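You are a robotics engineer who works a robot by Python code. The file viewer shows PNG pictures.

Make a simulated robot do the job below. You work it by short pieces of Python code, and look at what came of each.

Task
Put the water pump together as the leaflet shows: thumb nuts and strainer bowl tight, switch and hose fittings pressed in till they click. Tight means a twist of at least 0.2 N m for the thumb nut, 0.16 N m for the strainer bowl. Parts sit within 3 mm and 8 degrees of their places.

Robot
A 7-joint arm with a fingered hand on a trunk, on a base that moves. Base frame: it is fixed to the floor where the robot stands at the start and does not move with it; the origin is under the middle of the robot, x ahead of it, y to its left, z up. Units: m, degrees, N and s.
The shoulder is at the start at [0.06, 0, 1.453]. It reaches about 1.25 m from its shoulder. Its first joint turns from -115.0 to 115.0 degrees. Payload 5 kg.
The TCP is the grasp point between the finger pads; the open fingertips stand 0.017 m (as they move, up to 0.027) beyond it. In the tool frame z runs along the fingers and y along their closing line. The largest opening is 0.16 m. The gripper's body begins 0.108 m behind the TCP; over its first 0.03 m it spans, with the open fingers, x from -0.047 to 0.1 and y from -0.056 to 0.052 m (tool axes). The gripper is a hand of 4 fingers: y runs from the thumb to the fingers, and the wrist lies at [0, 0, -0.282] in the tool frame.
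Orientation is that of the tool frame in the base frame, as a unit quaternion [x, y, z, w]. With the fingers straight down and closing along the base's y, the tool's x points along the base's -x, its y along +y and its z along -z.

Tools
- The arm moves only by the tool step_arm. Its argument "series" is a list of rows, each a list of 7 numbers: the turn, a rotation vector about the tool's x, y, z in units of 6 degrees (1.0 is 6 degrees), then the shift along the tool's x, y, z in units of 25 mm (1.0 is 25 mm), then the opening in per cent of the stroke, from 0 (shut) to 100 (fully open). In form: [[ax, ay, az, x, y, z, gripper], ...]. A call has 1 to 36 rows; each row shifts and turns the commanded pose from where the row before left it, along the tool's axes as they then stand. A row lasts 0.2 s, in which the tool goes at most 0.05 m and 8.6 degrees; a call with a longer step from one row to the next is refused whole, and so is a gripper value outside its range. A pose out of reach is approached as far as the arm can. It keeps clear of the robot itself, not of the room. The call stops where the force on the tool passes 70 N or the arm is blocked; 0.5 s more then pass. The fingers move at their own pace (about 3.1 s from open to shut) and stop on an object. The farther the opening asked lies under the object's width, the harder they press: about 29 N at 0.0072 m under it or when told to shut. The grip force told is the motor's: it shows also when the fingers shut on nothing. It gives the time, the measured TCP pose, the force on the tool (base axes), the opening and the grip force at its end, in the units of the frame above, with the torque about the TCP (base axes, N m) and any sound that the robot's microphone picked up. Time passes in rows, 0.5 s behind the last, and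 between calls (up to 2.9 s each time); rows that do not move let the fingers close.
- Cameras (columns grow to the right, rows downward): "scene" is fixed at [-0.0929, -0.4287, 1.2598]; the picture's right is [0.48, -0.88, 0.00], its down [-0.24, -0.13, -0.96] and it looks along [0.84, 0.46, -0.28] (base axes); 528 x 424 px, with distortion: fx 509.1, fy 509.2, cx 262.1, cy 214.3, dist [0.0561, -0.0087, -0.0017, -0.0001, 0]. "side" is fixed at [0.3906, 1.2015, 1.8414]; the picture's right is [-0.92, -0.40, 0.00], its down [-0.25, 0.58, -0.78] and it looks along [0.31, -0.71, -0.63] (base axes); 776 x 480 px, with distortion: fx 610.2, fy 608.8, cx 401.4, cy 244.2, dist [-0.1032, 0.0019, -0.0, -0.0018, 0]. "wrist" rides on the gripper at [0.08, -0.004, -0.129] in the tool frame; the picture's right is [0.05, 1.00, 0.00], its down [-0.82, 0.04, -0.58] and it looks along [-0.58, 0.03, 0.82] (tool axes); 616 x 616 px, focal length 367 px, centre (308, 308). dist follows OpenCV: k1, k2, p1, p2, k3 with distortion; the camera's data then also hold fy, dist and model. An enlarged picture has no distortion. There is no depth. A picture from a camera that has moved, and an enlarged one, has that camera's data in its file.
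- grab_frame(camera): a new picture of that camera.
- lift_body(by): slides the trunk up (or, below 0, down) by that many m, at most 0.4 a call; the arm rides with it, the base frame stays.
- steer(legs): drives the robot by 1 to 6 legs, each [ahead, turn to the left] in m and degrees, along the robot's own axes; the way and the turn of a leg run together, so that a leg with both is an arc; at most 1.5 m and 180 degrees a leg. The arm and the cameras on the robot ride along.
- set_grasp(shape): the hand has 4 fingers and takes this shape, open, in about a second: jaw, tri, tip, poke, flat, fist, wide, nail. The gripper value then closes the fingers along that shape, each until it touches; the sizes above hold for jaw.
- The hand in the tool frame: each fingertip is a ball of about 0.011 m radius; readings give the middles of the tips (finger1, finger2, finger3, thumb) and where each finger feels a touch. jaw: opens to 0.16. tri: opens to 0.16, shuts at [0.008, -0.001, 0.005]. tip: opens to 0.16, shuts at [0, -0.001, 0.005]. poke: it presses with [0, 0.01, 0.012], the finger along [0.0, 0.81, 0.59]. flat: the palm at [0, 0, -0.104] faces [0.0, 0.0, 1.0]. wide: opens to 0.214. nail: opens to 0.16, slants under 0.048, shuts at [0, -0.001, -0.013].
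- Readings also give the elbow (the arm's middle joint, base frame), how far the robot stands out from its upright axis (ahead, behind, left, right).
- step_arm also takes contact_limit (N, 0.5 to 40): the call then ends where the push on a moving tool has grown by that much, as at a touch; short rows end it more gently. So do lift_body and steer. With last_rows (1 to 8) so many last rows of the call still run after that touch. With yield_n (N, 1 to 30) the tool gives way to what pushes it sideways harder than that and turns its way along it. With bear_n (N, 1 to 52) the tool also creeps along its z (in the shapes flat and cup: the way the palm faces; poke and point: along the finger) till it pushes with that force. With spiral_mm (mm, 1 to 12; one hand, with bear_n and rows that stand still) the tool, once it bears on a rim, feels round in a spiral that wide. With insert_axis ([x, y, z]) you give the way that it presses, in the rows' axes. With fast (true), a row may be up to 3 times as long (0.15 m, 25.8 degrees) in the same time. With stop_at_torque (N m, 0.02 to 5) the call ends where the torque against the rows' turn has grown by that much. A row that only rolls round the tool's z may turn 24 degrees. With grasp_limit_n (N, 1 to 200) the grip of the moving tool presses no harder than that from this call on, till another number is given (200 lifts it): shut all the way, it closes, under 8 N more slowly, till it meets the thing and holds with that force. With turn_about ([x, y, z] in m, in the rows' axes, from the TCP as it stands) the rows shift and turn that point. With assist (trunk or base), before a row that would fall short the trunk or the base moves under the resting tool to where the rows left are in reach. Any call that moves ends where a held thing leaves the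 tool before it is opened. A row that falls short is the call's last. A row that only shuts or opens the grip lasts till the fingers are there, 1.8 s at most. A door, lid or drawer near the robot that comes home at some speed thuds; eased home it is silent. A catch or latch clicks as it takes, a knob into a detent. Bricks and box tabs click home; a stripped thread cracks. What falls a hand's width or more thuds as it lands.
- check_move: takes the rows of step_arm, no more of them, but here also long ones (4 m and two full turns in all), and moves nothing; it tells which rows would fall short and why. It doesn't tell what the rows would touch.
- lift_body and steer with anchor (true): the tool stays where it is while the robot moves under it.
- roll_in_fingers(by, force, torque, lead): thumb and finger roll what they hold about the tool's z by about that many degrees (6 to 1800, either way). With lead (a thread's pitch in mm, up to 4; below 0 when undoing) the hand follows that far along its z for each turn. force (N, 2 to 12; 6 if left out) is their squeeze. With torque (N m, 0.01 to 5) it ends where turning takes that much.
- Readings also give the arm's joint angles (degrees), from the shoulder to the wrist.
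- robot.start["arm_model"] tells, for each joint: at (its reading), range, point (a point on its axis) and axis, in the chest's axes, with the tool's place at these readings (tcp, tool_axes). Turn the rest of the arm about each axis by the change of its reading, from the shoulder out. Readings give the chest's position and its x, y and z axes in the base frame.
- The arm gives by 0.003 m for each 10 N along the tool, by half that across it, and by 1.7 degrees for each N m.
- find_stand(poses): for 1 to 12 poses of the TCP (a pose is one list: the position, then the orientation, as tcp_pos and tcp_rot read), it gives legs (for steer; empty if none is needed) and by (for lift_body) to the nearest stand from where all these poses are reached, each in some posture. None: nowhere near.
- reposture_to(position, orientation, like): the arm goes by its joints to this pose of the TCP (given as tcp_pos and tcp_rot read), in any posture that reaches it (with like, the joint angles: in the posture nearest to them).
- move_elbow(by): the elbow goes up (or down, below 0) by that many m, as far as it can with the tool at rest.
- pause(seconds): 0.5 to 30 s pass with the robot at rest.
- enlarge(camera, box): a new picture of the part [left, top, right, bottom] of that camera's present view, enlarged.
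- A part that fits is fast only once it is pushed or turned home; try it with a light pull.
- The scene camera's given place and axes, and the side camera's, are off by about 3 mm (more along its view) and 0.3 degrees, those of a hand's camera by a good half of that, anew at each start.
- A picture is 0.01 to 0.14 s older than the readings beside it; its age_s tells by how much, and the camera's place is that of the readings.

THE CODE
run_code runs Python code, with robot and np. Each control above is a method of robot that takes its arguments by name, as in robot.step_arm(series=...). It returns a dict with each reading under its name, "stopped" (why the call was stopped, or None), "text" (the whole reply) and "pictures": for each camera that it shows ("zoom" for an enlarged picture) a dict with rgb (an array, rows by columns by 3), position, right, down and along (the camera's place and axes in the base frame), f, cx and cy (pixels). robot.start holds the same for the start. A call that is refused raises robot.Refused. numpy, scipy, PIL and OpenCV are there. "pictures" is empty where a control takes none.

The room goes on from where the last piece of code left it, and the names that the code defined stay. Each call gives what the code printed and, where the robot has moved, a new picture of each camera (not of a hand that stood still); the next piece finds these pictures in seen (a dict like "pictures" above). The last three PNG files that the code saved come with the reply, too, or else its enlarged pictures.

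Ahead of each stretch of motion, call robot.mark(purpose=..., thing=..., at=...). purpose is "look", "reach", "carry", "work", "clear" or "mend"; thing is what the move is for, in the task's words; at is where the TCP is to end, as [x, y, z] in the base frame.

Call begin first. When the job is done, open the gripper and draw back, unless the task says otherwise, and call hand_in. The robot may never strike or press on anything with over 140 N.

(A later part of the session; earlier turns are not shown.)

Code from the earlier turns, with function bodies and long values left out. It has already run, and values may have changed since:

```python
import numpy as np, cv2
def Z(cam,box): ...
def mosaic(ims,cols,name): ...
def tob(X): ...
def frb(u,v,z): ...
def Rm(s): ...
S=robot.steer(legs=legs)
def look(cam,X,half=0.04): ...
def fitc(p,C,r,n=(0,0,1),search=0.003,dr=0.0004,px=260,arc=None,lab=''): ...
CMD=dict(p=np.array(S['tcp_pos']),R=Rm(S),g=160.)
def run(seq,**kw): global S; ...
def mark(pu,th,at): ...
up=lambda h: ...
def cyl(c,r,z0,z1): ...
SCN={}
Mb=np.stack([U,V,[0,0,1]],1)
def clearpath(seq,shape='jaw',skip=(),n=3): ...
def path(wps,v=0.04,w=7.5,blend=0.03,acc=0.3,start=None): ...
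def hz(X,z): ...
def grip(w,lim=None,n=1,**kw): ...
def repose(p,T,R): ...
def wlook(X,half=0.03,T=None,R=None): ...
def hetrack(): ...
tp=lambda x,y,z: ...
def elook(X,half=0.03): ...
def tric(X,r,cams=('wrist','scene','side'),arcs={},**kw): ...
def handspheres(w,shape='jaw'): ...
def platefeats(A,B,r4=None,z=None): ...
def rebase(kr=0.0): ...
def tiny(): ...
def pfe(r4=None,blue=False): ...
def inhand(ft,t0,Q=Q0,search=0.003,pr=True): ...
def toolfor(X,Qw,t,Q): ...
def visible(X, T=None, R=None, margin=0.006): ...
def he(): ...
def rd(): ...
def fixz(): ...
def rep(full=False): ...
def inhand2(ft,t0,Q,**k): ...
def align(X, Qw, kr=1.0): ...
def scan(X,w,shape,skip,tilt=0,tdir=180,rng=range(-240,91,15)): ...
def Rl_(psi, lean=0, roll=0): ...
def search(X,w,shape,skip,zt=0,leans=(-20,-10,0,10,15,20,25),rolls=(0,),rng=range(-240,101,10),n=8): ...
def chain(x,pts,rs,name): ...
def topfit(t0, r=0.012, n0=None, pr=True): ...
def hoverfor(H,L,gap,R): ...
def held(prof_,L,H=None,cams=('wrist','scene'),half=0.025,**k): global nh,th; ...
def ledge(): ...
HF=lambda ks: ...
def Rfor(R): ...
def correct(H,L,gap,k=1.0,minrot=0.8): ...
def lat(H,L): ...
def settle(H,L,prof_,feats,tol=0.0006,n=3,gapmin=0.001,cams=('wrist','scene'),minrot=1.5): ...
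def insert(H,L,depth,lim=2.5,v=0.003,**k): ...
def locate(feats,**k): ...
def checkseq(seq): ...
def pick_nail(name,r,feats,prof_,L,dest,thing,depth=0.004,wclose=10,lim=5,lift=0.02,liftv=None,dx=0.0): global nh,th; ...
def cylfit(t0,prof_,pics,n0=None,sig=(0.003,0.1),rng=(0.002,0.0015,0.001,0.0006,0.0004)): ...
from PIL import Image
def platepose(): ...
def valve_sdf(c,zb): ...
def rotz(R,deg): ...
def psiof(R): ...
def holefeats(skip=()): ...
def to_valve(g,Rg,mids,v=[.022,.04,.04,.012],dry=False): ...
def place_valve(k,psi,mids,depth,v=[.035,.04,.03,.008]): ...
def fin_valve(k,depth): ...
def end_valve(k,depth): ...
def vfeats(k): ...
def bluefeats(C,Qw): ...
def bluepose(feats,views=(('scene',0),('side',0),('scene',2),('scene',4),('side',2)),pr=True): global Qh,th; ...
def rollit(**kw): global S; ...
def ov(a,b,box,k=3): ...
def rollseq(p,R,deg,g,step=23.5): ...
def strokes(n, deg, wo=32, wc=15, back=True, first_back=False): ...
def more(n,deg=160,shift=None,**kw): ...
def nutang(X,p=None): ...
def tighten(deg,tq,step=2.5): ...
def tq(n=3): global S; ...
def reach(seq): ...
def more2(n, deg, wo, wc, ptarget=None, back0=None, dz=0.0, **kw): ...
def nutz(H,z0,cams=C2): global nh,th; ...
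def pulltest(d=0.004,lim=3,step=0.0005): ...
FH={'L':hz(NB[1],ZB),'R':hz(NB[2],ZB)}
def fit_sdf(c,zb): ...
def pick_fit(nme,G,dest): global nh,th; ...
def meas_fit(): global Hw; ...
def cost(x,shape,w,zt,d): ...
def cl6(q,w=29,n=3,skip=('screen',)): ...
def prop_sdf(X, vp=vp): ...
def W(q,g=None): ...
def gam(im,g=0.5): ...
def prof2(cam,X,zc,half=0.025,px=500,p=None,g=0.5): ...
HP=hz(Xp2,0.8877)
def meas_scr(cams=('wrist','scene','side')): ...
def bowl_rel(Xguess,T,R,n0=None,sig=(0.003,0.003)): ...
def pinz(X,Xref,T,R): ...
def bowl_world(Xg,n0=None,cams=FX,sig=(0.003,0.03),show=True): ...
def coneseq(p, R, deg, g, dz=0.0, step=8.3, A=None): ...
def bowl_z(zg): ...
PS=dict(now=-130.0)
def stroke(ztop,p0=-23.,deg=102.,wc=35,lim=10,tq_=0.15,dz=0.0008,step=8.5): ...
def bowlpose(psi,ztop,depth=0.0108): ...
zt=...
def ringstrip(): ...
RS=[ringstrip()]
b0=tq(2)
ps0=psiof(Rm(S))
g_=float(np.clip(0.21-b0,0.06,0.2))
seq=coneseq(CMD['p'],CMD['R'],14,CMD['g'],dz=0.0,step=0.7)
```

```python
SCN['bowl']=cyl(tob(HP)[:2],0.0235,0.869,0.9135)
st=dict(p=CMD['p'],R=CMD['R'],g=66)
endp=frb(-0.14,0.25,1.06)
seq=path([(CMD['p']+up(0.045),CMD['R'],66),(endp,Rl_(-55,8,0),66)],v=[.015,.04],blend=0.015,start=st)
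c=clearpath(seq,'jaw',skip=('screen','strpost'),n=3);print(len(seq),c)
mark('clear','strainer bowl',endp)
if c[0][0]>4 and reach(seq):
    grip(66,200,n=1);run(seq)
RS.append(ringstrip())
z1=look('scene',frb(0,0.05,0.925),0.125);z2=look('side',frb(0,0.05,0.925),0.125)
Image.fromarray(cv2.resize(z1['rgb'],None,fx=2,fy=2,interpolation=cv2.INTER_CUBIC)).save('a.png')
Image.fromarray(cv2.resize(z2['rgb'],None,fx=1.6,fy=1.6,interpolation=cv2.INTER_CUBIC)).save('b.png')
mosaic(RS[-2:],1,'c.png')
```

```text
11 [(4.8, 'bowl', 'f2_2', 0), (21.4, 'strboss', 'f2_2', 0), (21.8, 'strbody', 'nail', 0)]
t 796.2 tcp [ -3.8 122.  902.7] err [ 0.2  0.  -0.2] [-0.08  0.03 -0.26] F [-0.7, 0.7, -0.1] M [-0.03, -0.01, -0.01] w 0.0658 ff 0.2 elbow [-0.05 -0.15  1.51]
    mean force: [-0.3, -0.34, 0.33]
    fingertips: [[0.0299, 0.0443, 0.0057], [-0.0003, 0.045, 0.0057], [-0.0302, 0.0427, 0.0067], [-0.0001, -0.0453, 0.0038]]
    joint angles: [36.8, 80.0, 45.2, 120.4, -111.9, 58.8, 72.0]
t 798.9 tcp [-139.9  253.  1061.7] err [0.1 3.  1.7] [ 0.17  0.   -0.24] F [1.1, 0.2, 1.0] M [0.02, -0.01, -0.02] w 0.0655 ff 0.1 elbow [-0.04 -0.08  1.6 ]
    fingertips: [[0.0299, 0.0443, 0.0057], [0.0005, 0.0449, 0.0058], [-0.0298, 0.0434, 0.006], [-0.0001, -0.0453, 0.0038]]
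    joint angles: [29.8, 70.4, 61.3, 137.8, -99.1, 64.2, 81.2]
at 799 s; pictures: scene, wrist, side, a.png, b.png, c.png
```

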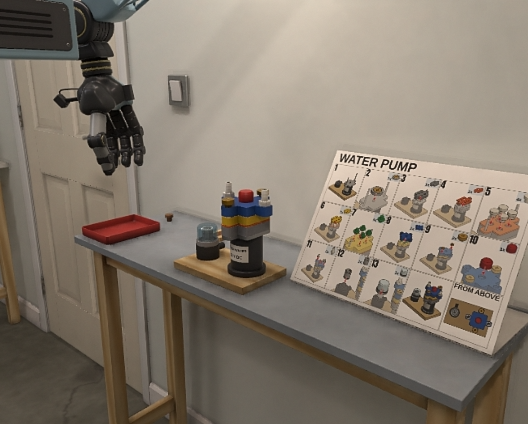

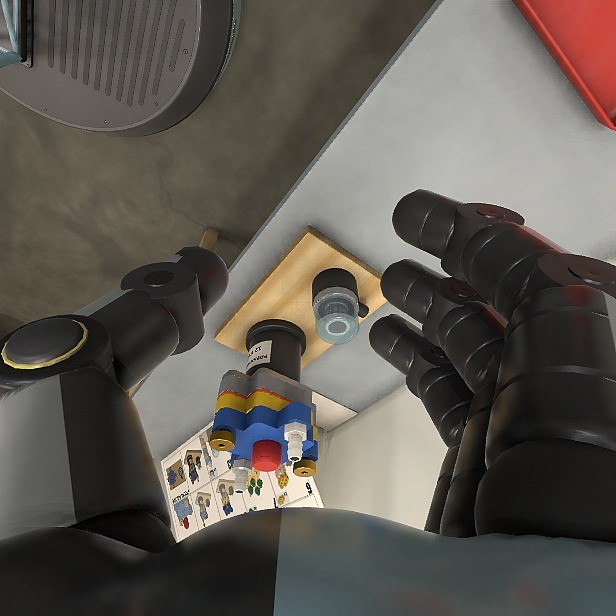

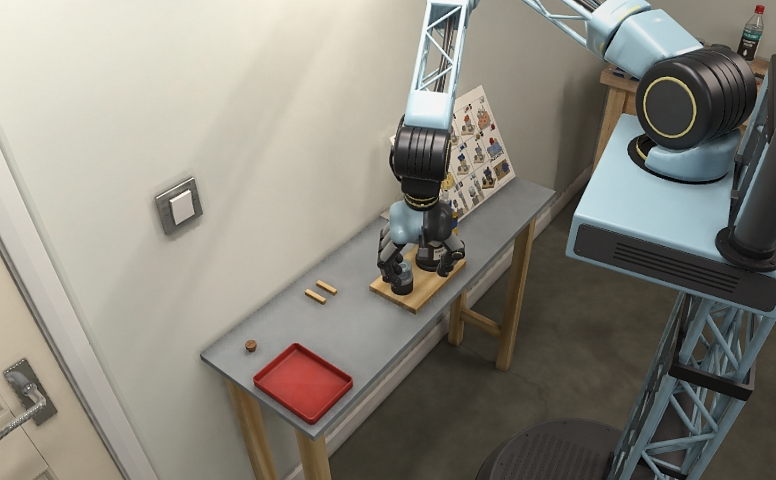

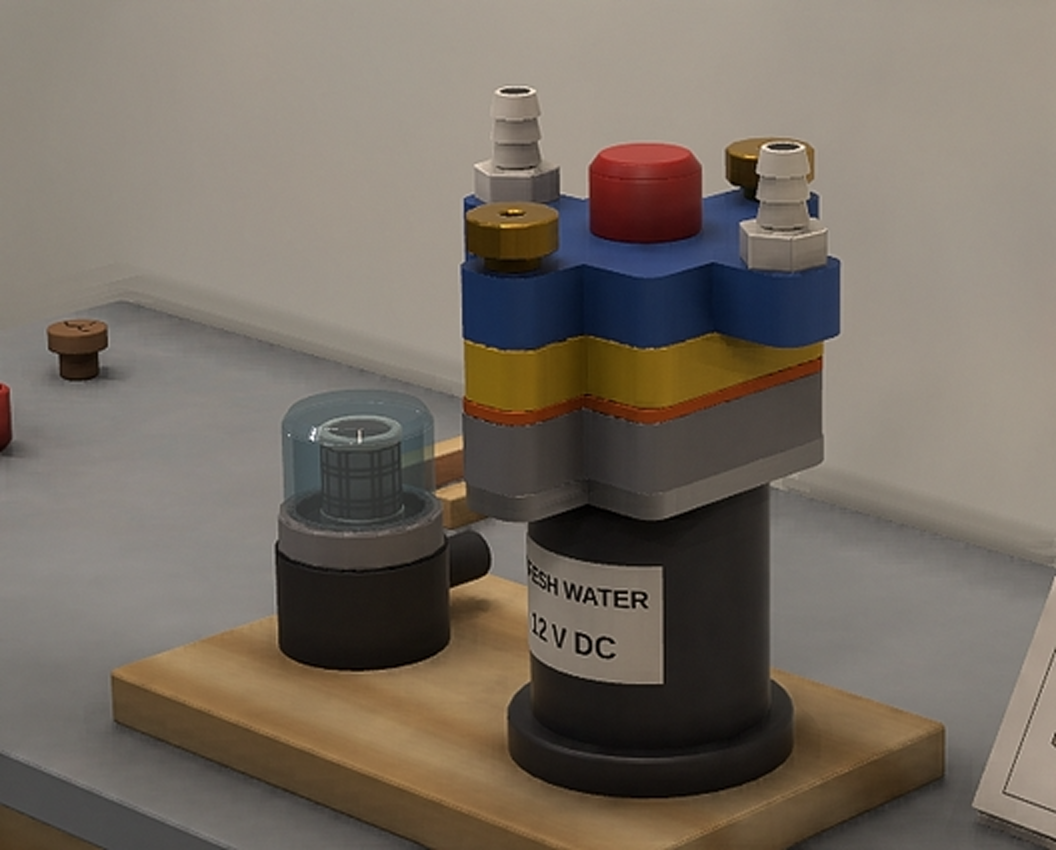

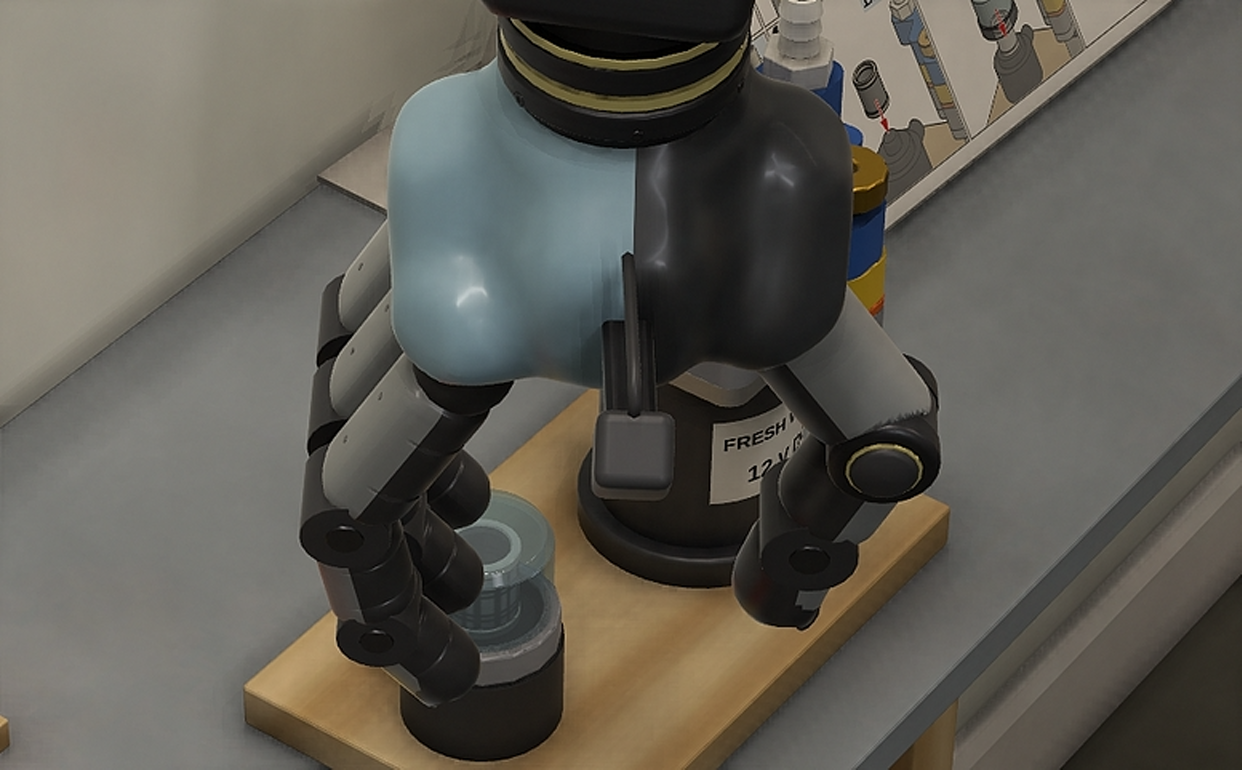

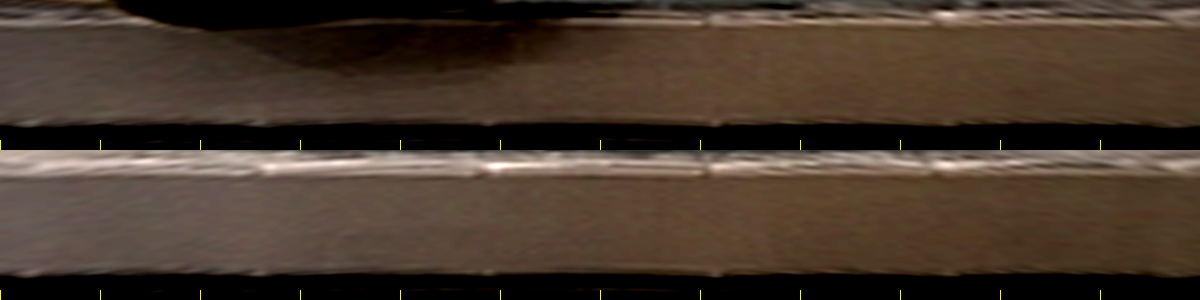

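```python
a0=robot.start['pictures'];now={c:robot.grab_frame(camera=c)['pictures'][c]['rgb'] for c in ('scene','side')}
mosaic([a0['side']['rgb'],now['side'],a0['scene']['rgb'],now['scene']],2,'a.png')
z=Z('scene',[395,272,505,355]);w_=wlook(frb(0,0.03,0.96),0.12)
mosaic([cv2.resize(z['rgb'],(800,604)),cv2.resize(w_['rgb'],(604,604))[::-1,::-1]],2,'b.png')
for k,X,r in (('fitL',hz(FH['L'],1.0248),.0045),('fitR',hz(FH['R'],1.0248),.0045)):
    f=fitc(look('scene',X,0.02),X,r,dr=0.0002,search=0.003);print(k,np.round(Mb.T@(f['X']-X)*1000,1),round(f['r']*1000,2))
print('bowl top',bowl_z(zt))
```

```text
fitL [-1.5 -1.6  0. ] 4.22
fitR [-1.5 -1.4  0. ] 4.22
bowl top 0.9132679678630343
at 799 s; pictures: a.png, b.png
```

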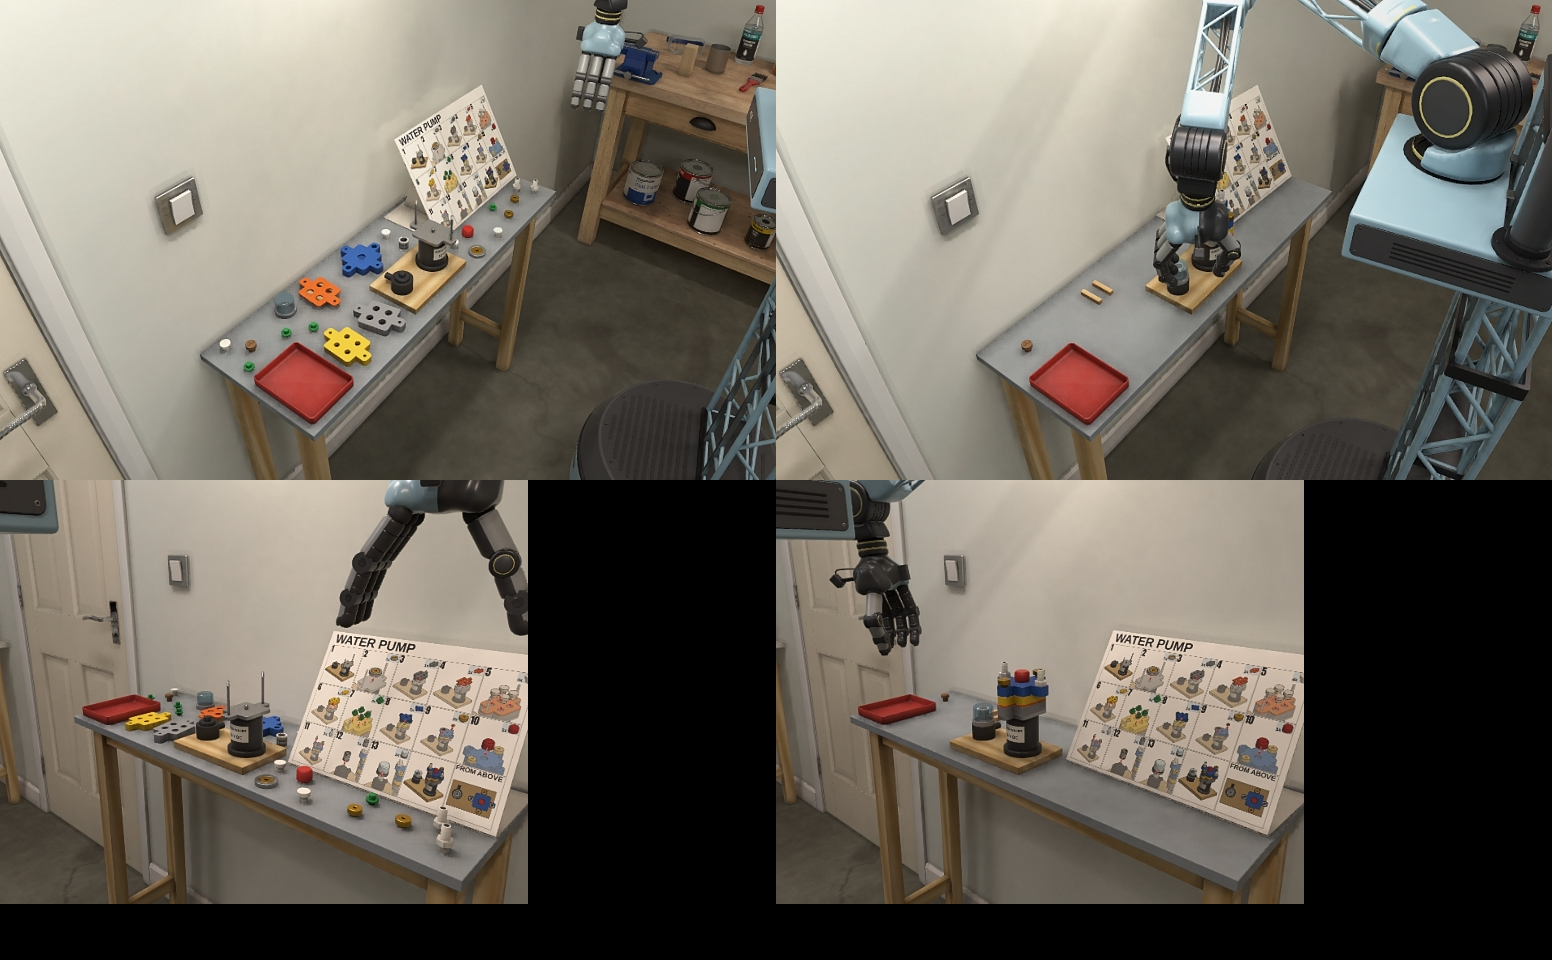

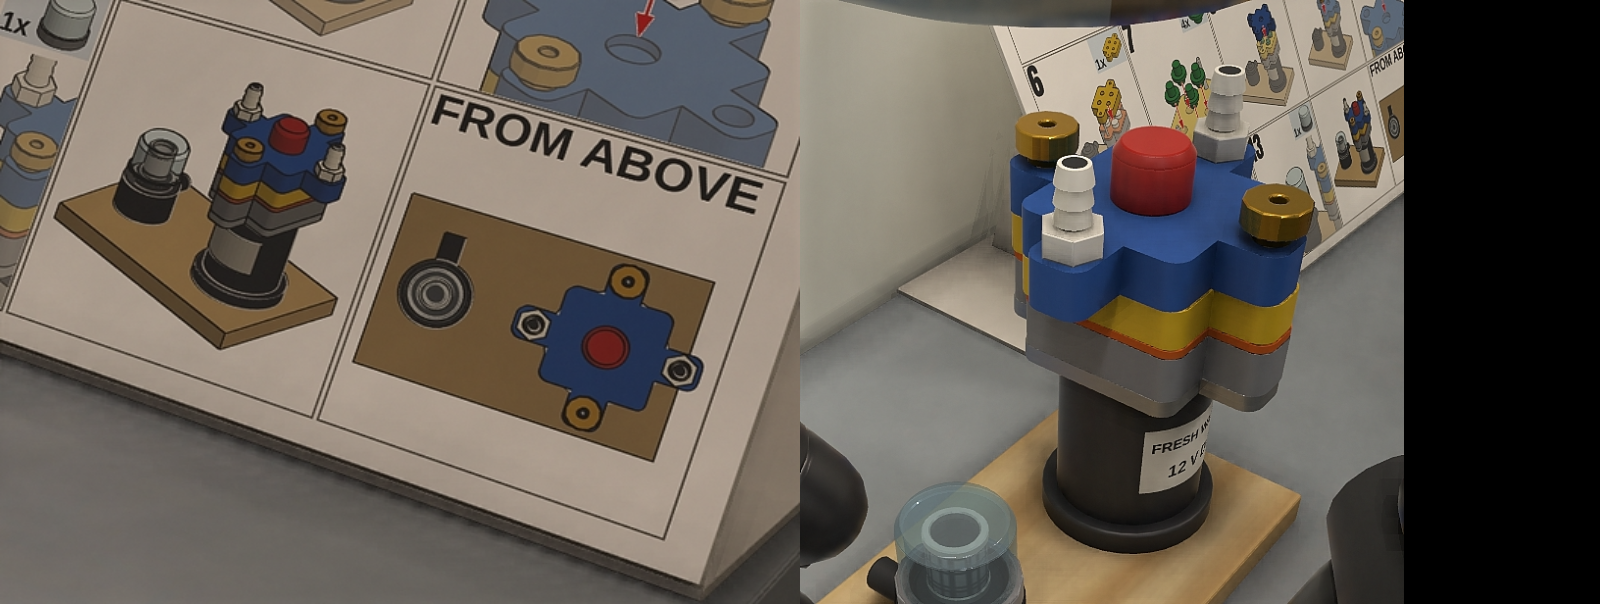

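Request:
hand_in()

```text
Handed in.
```

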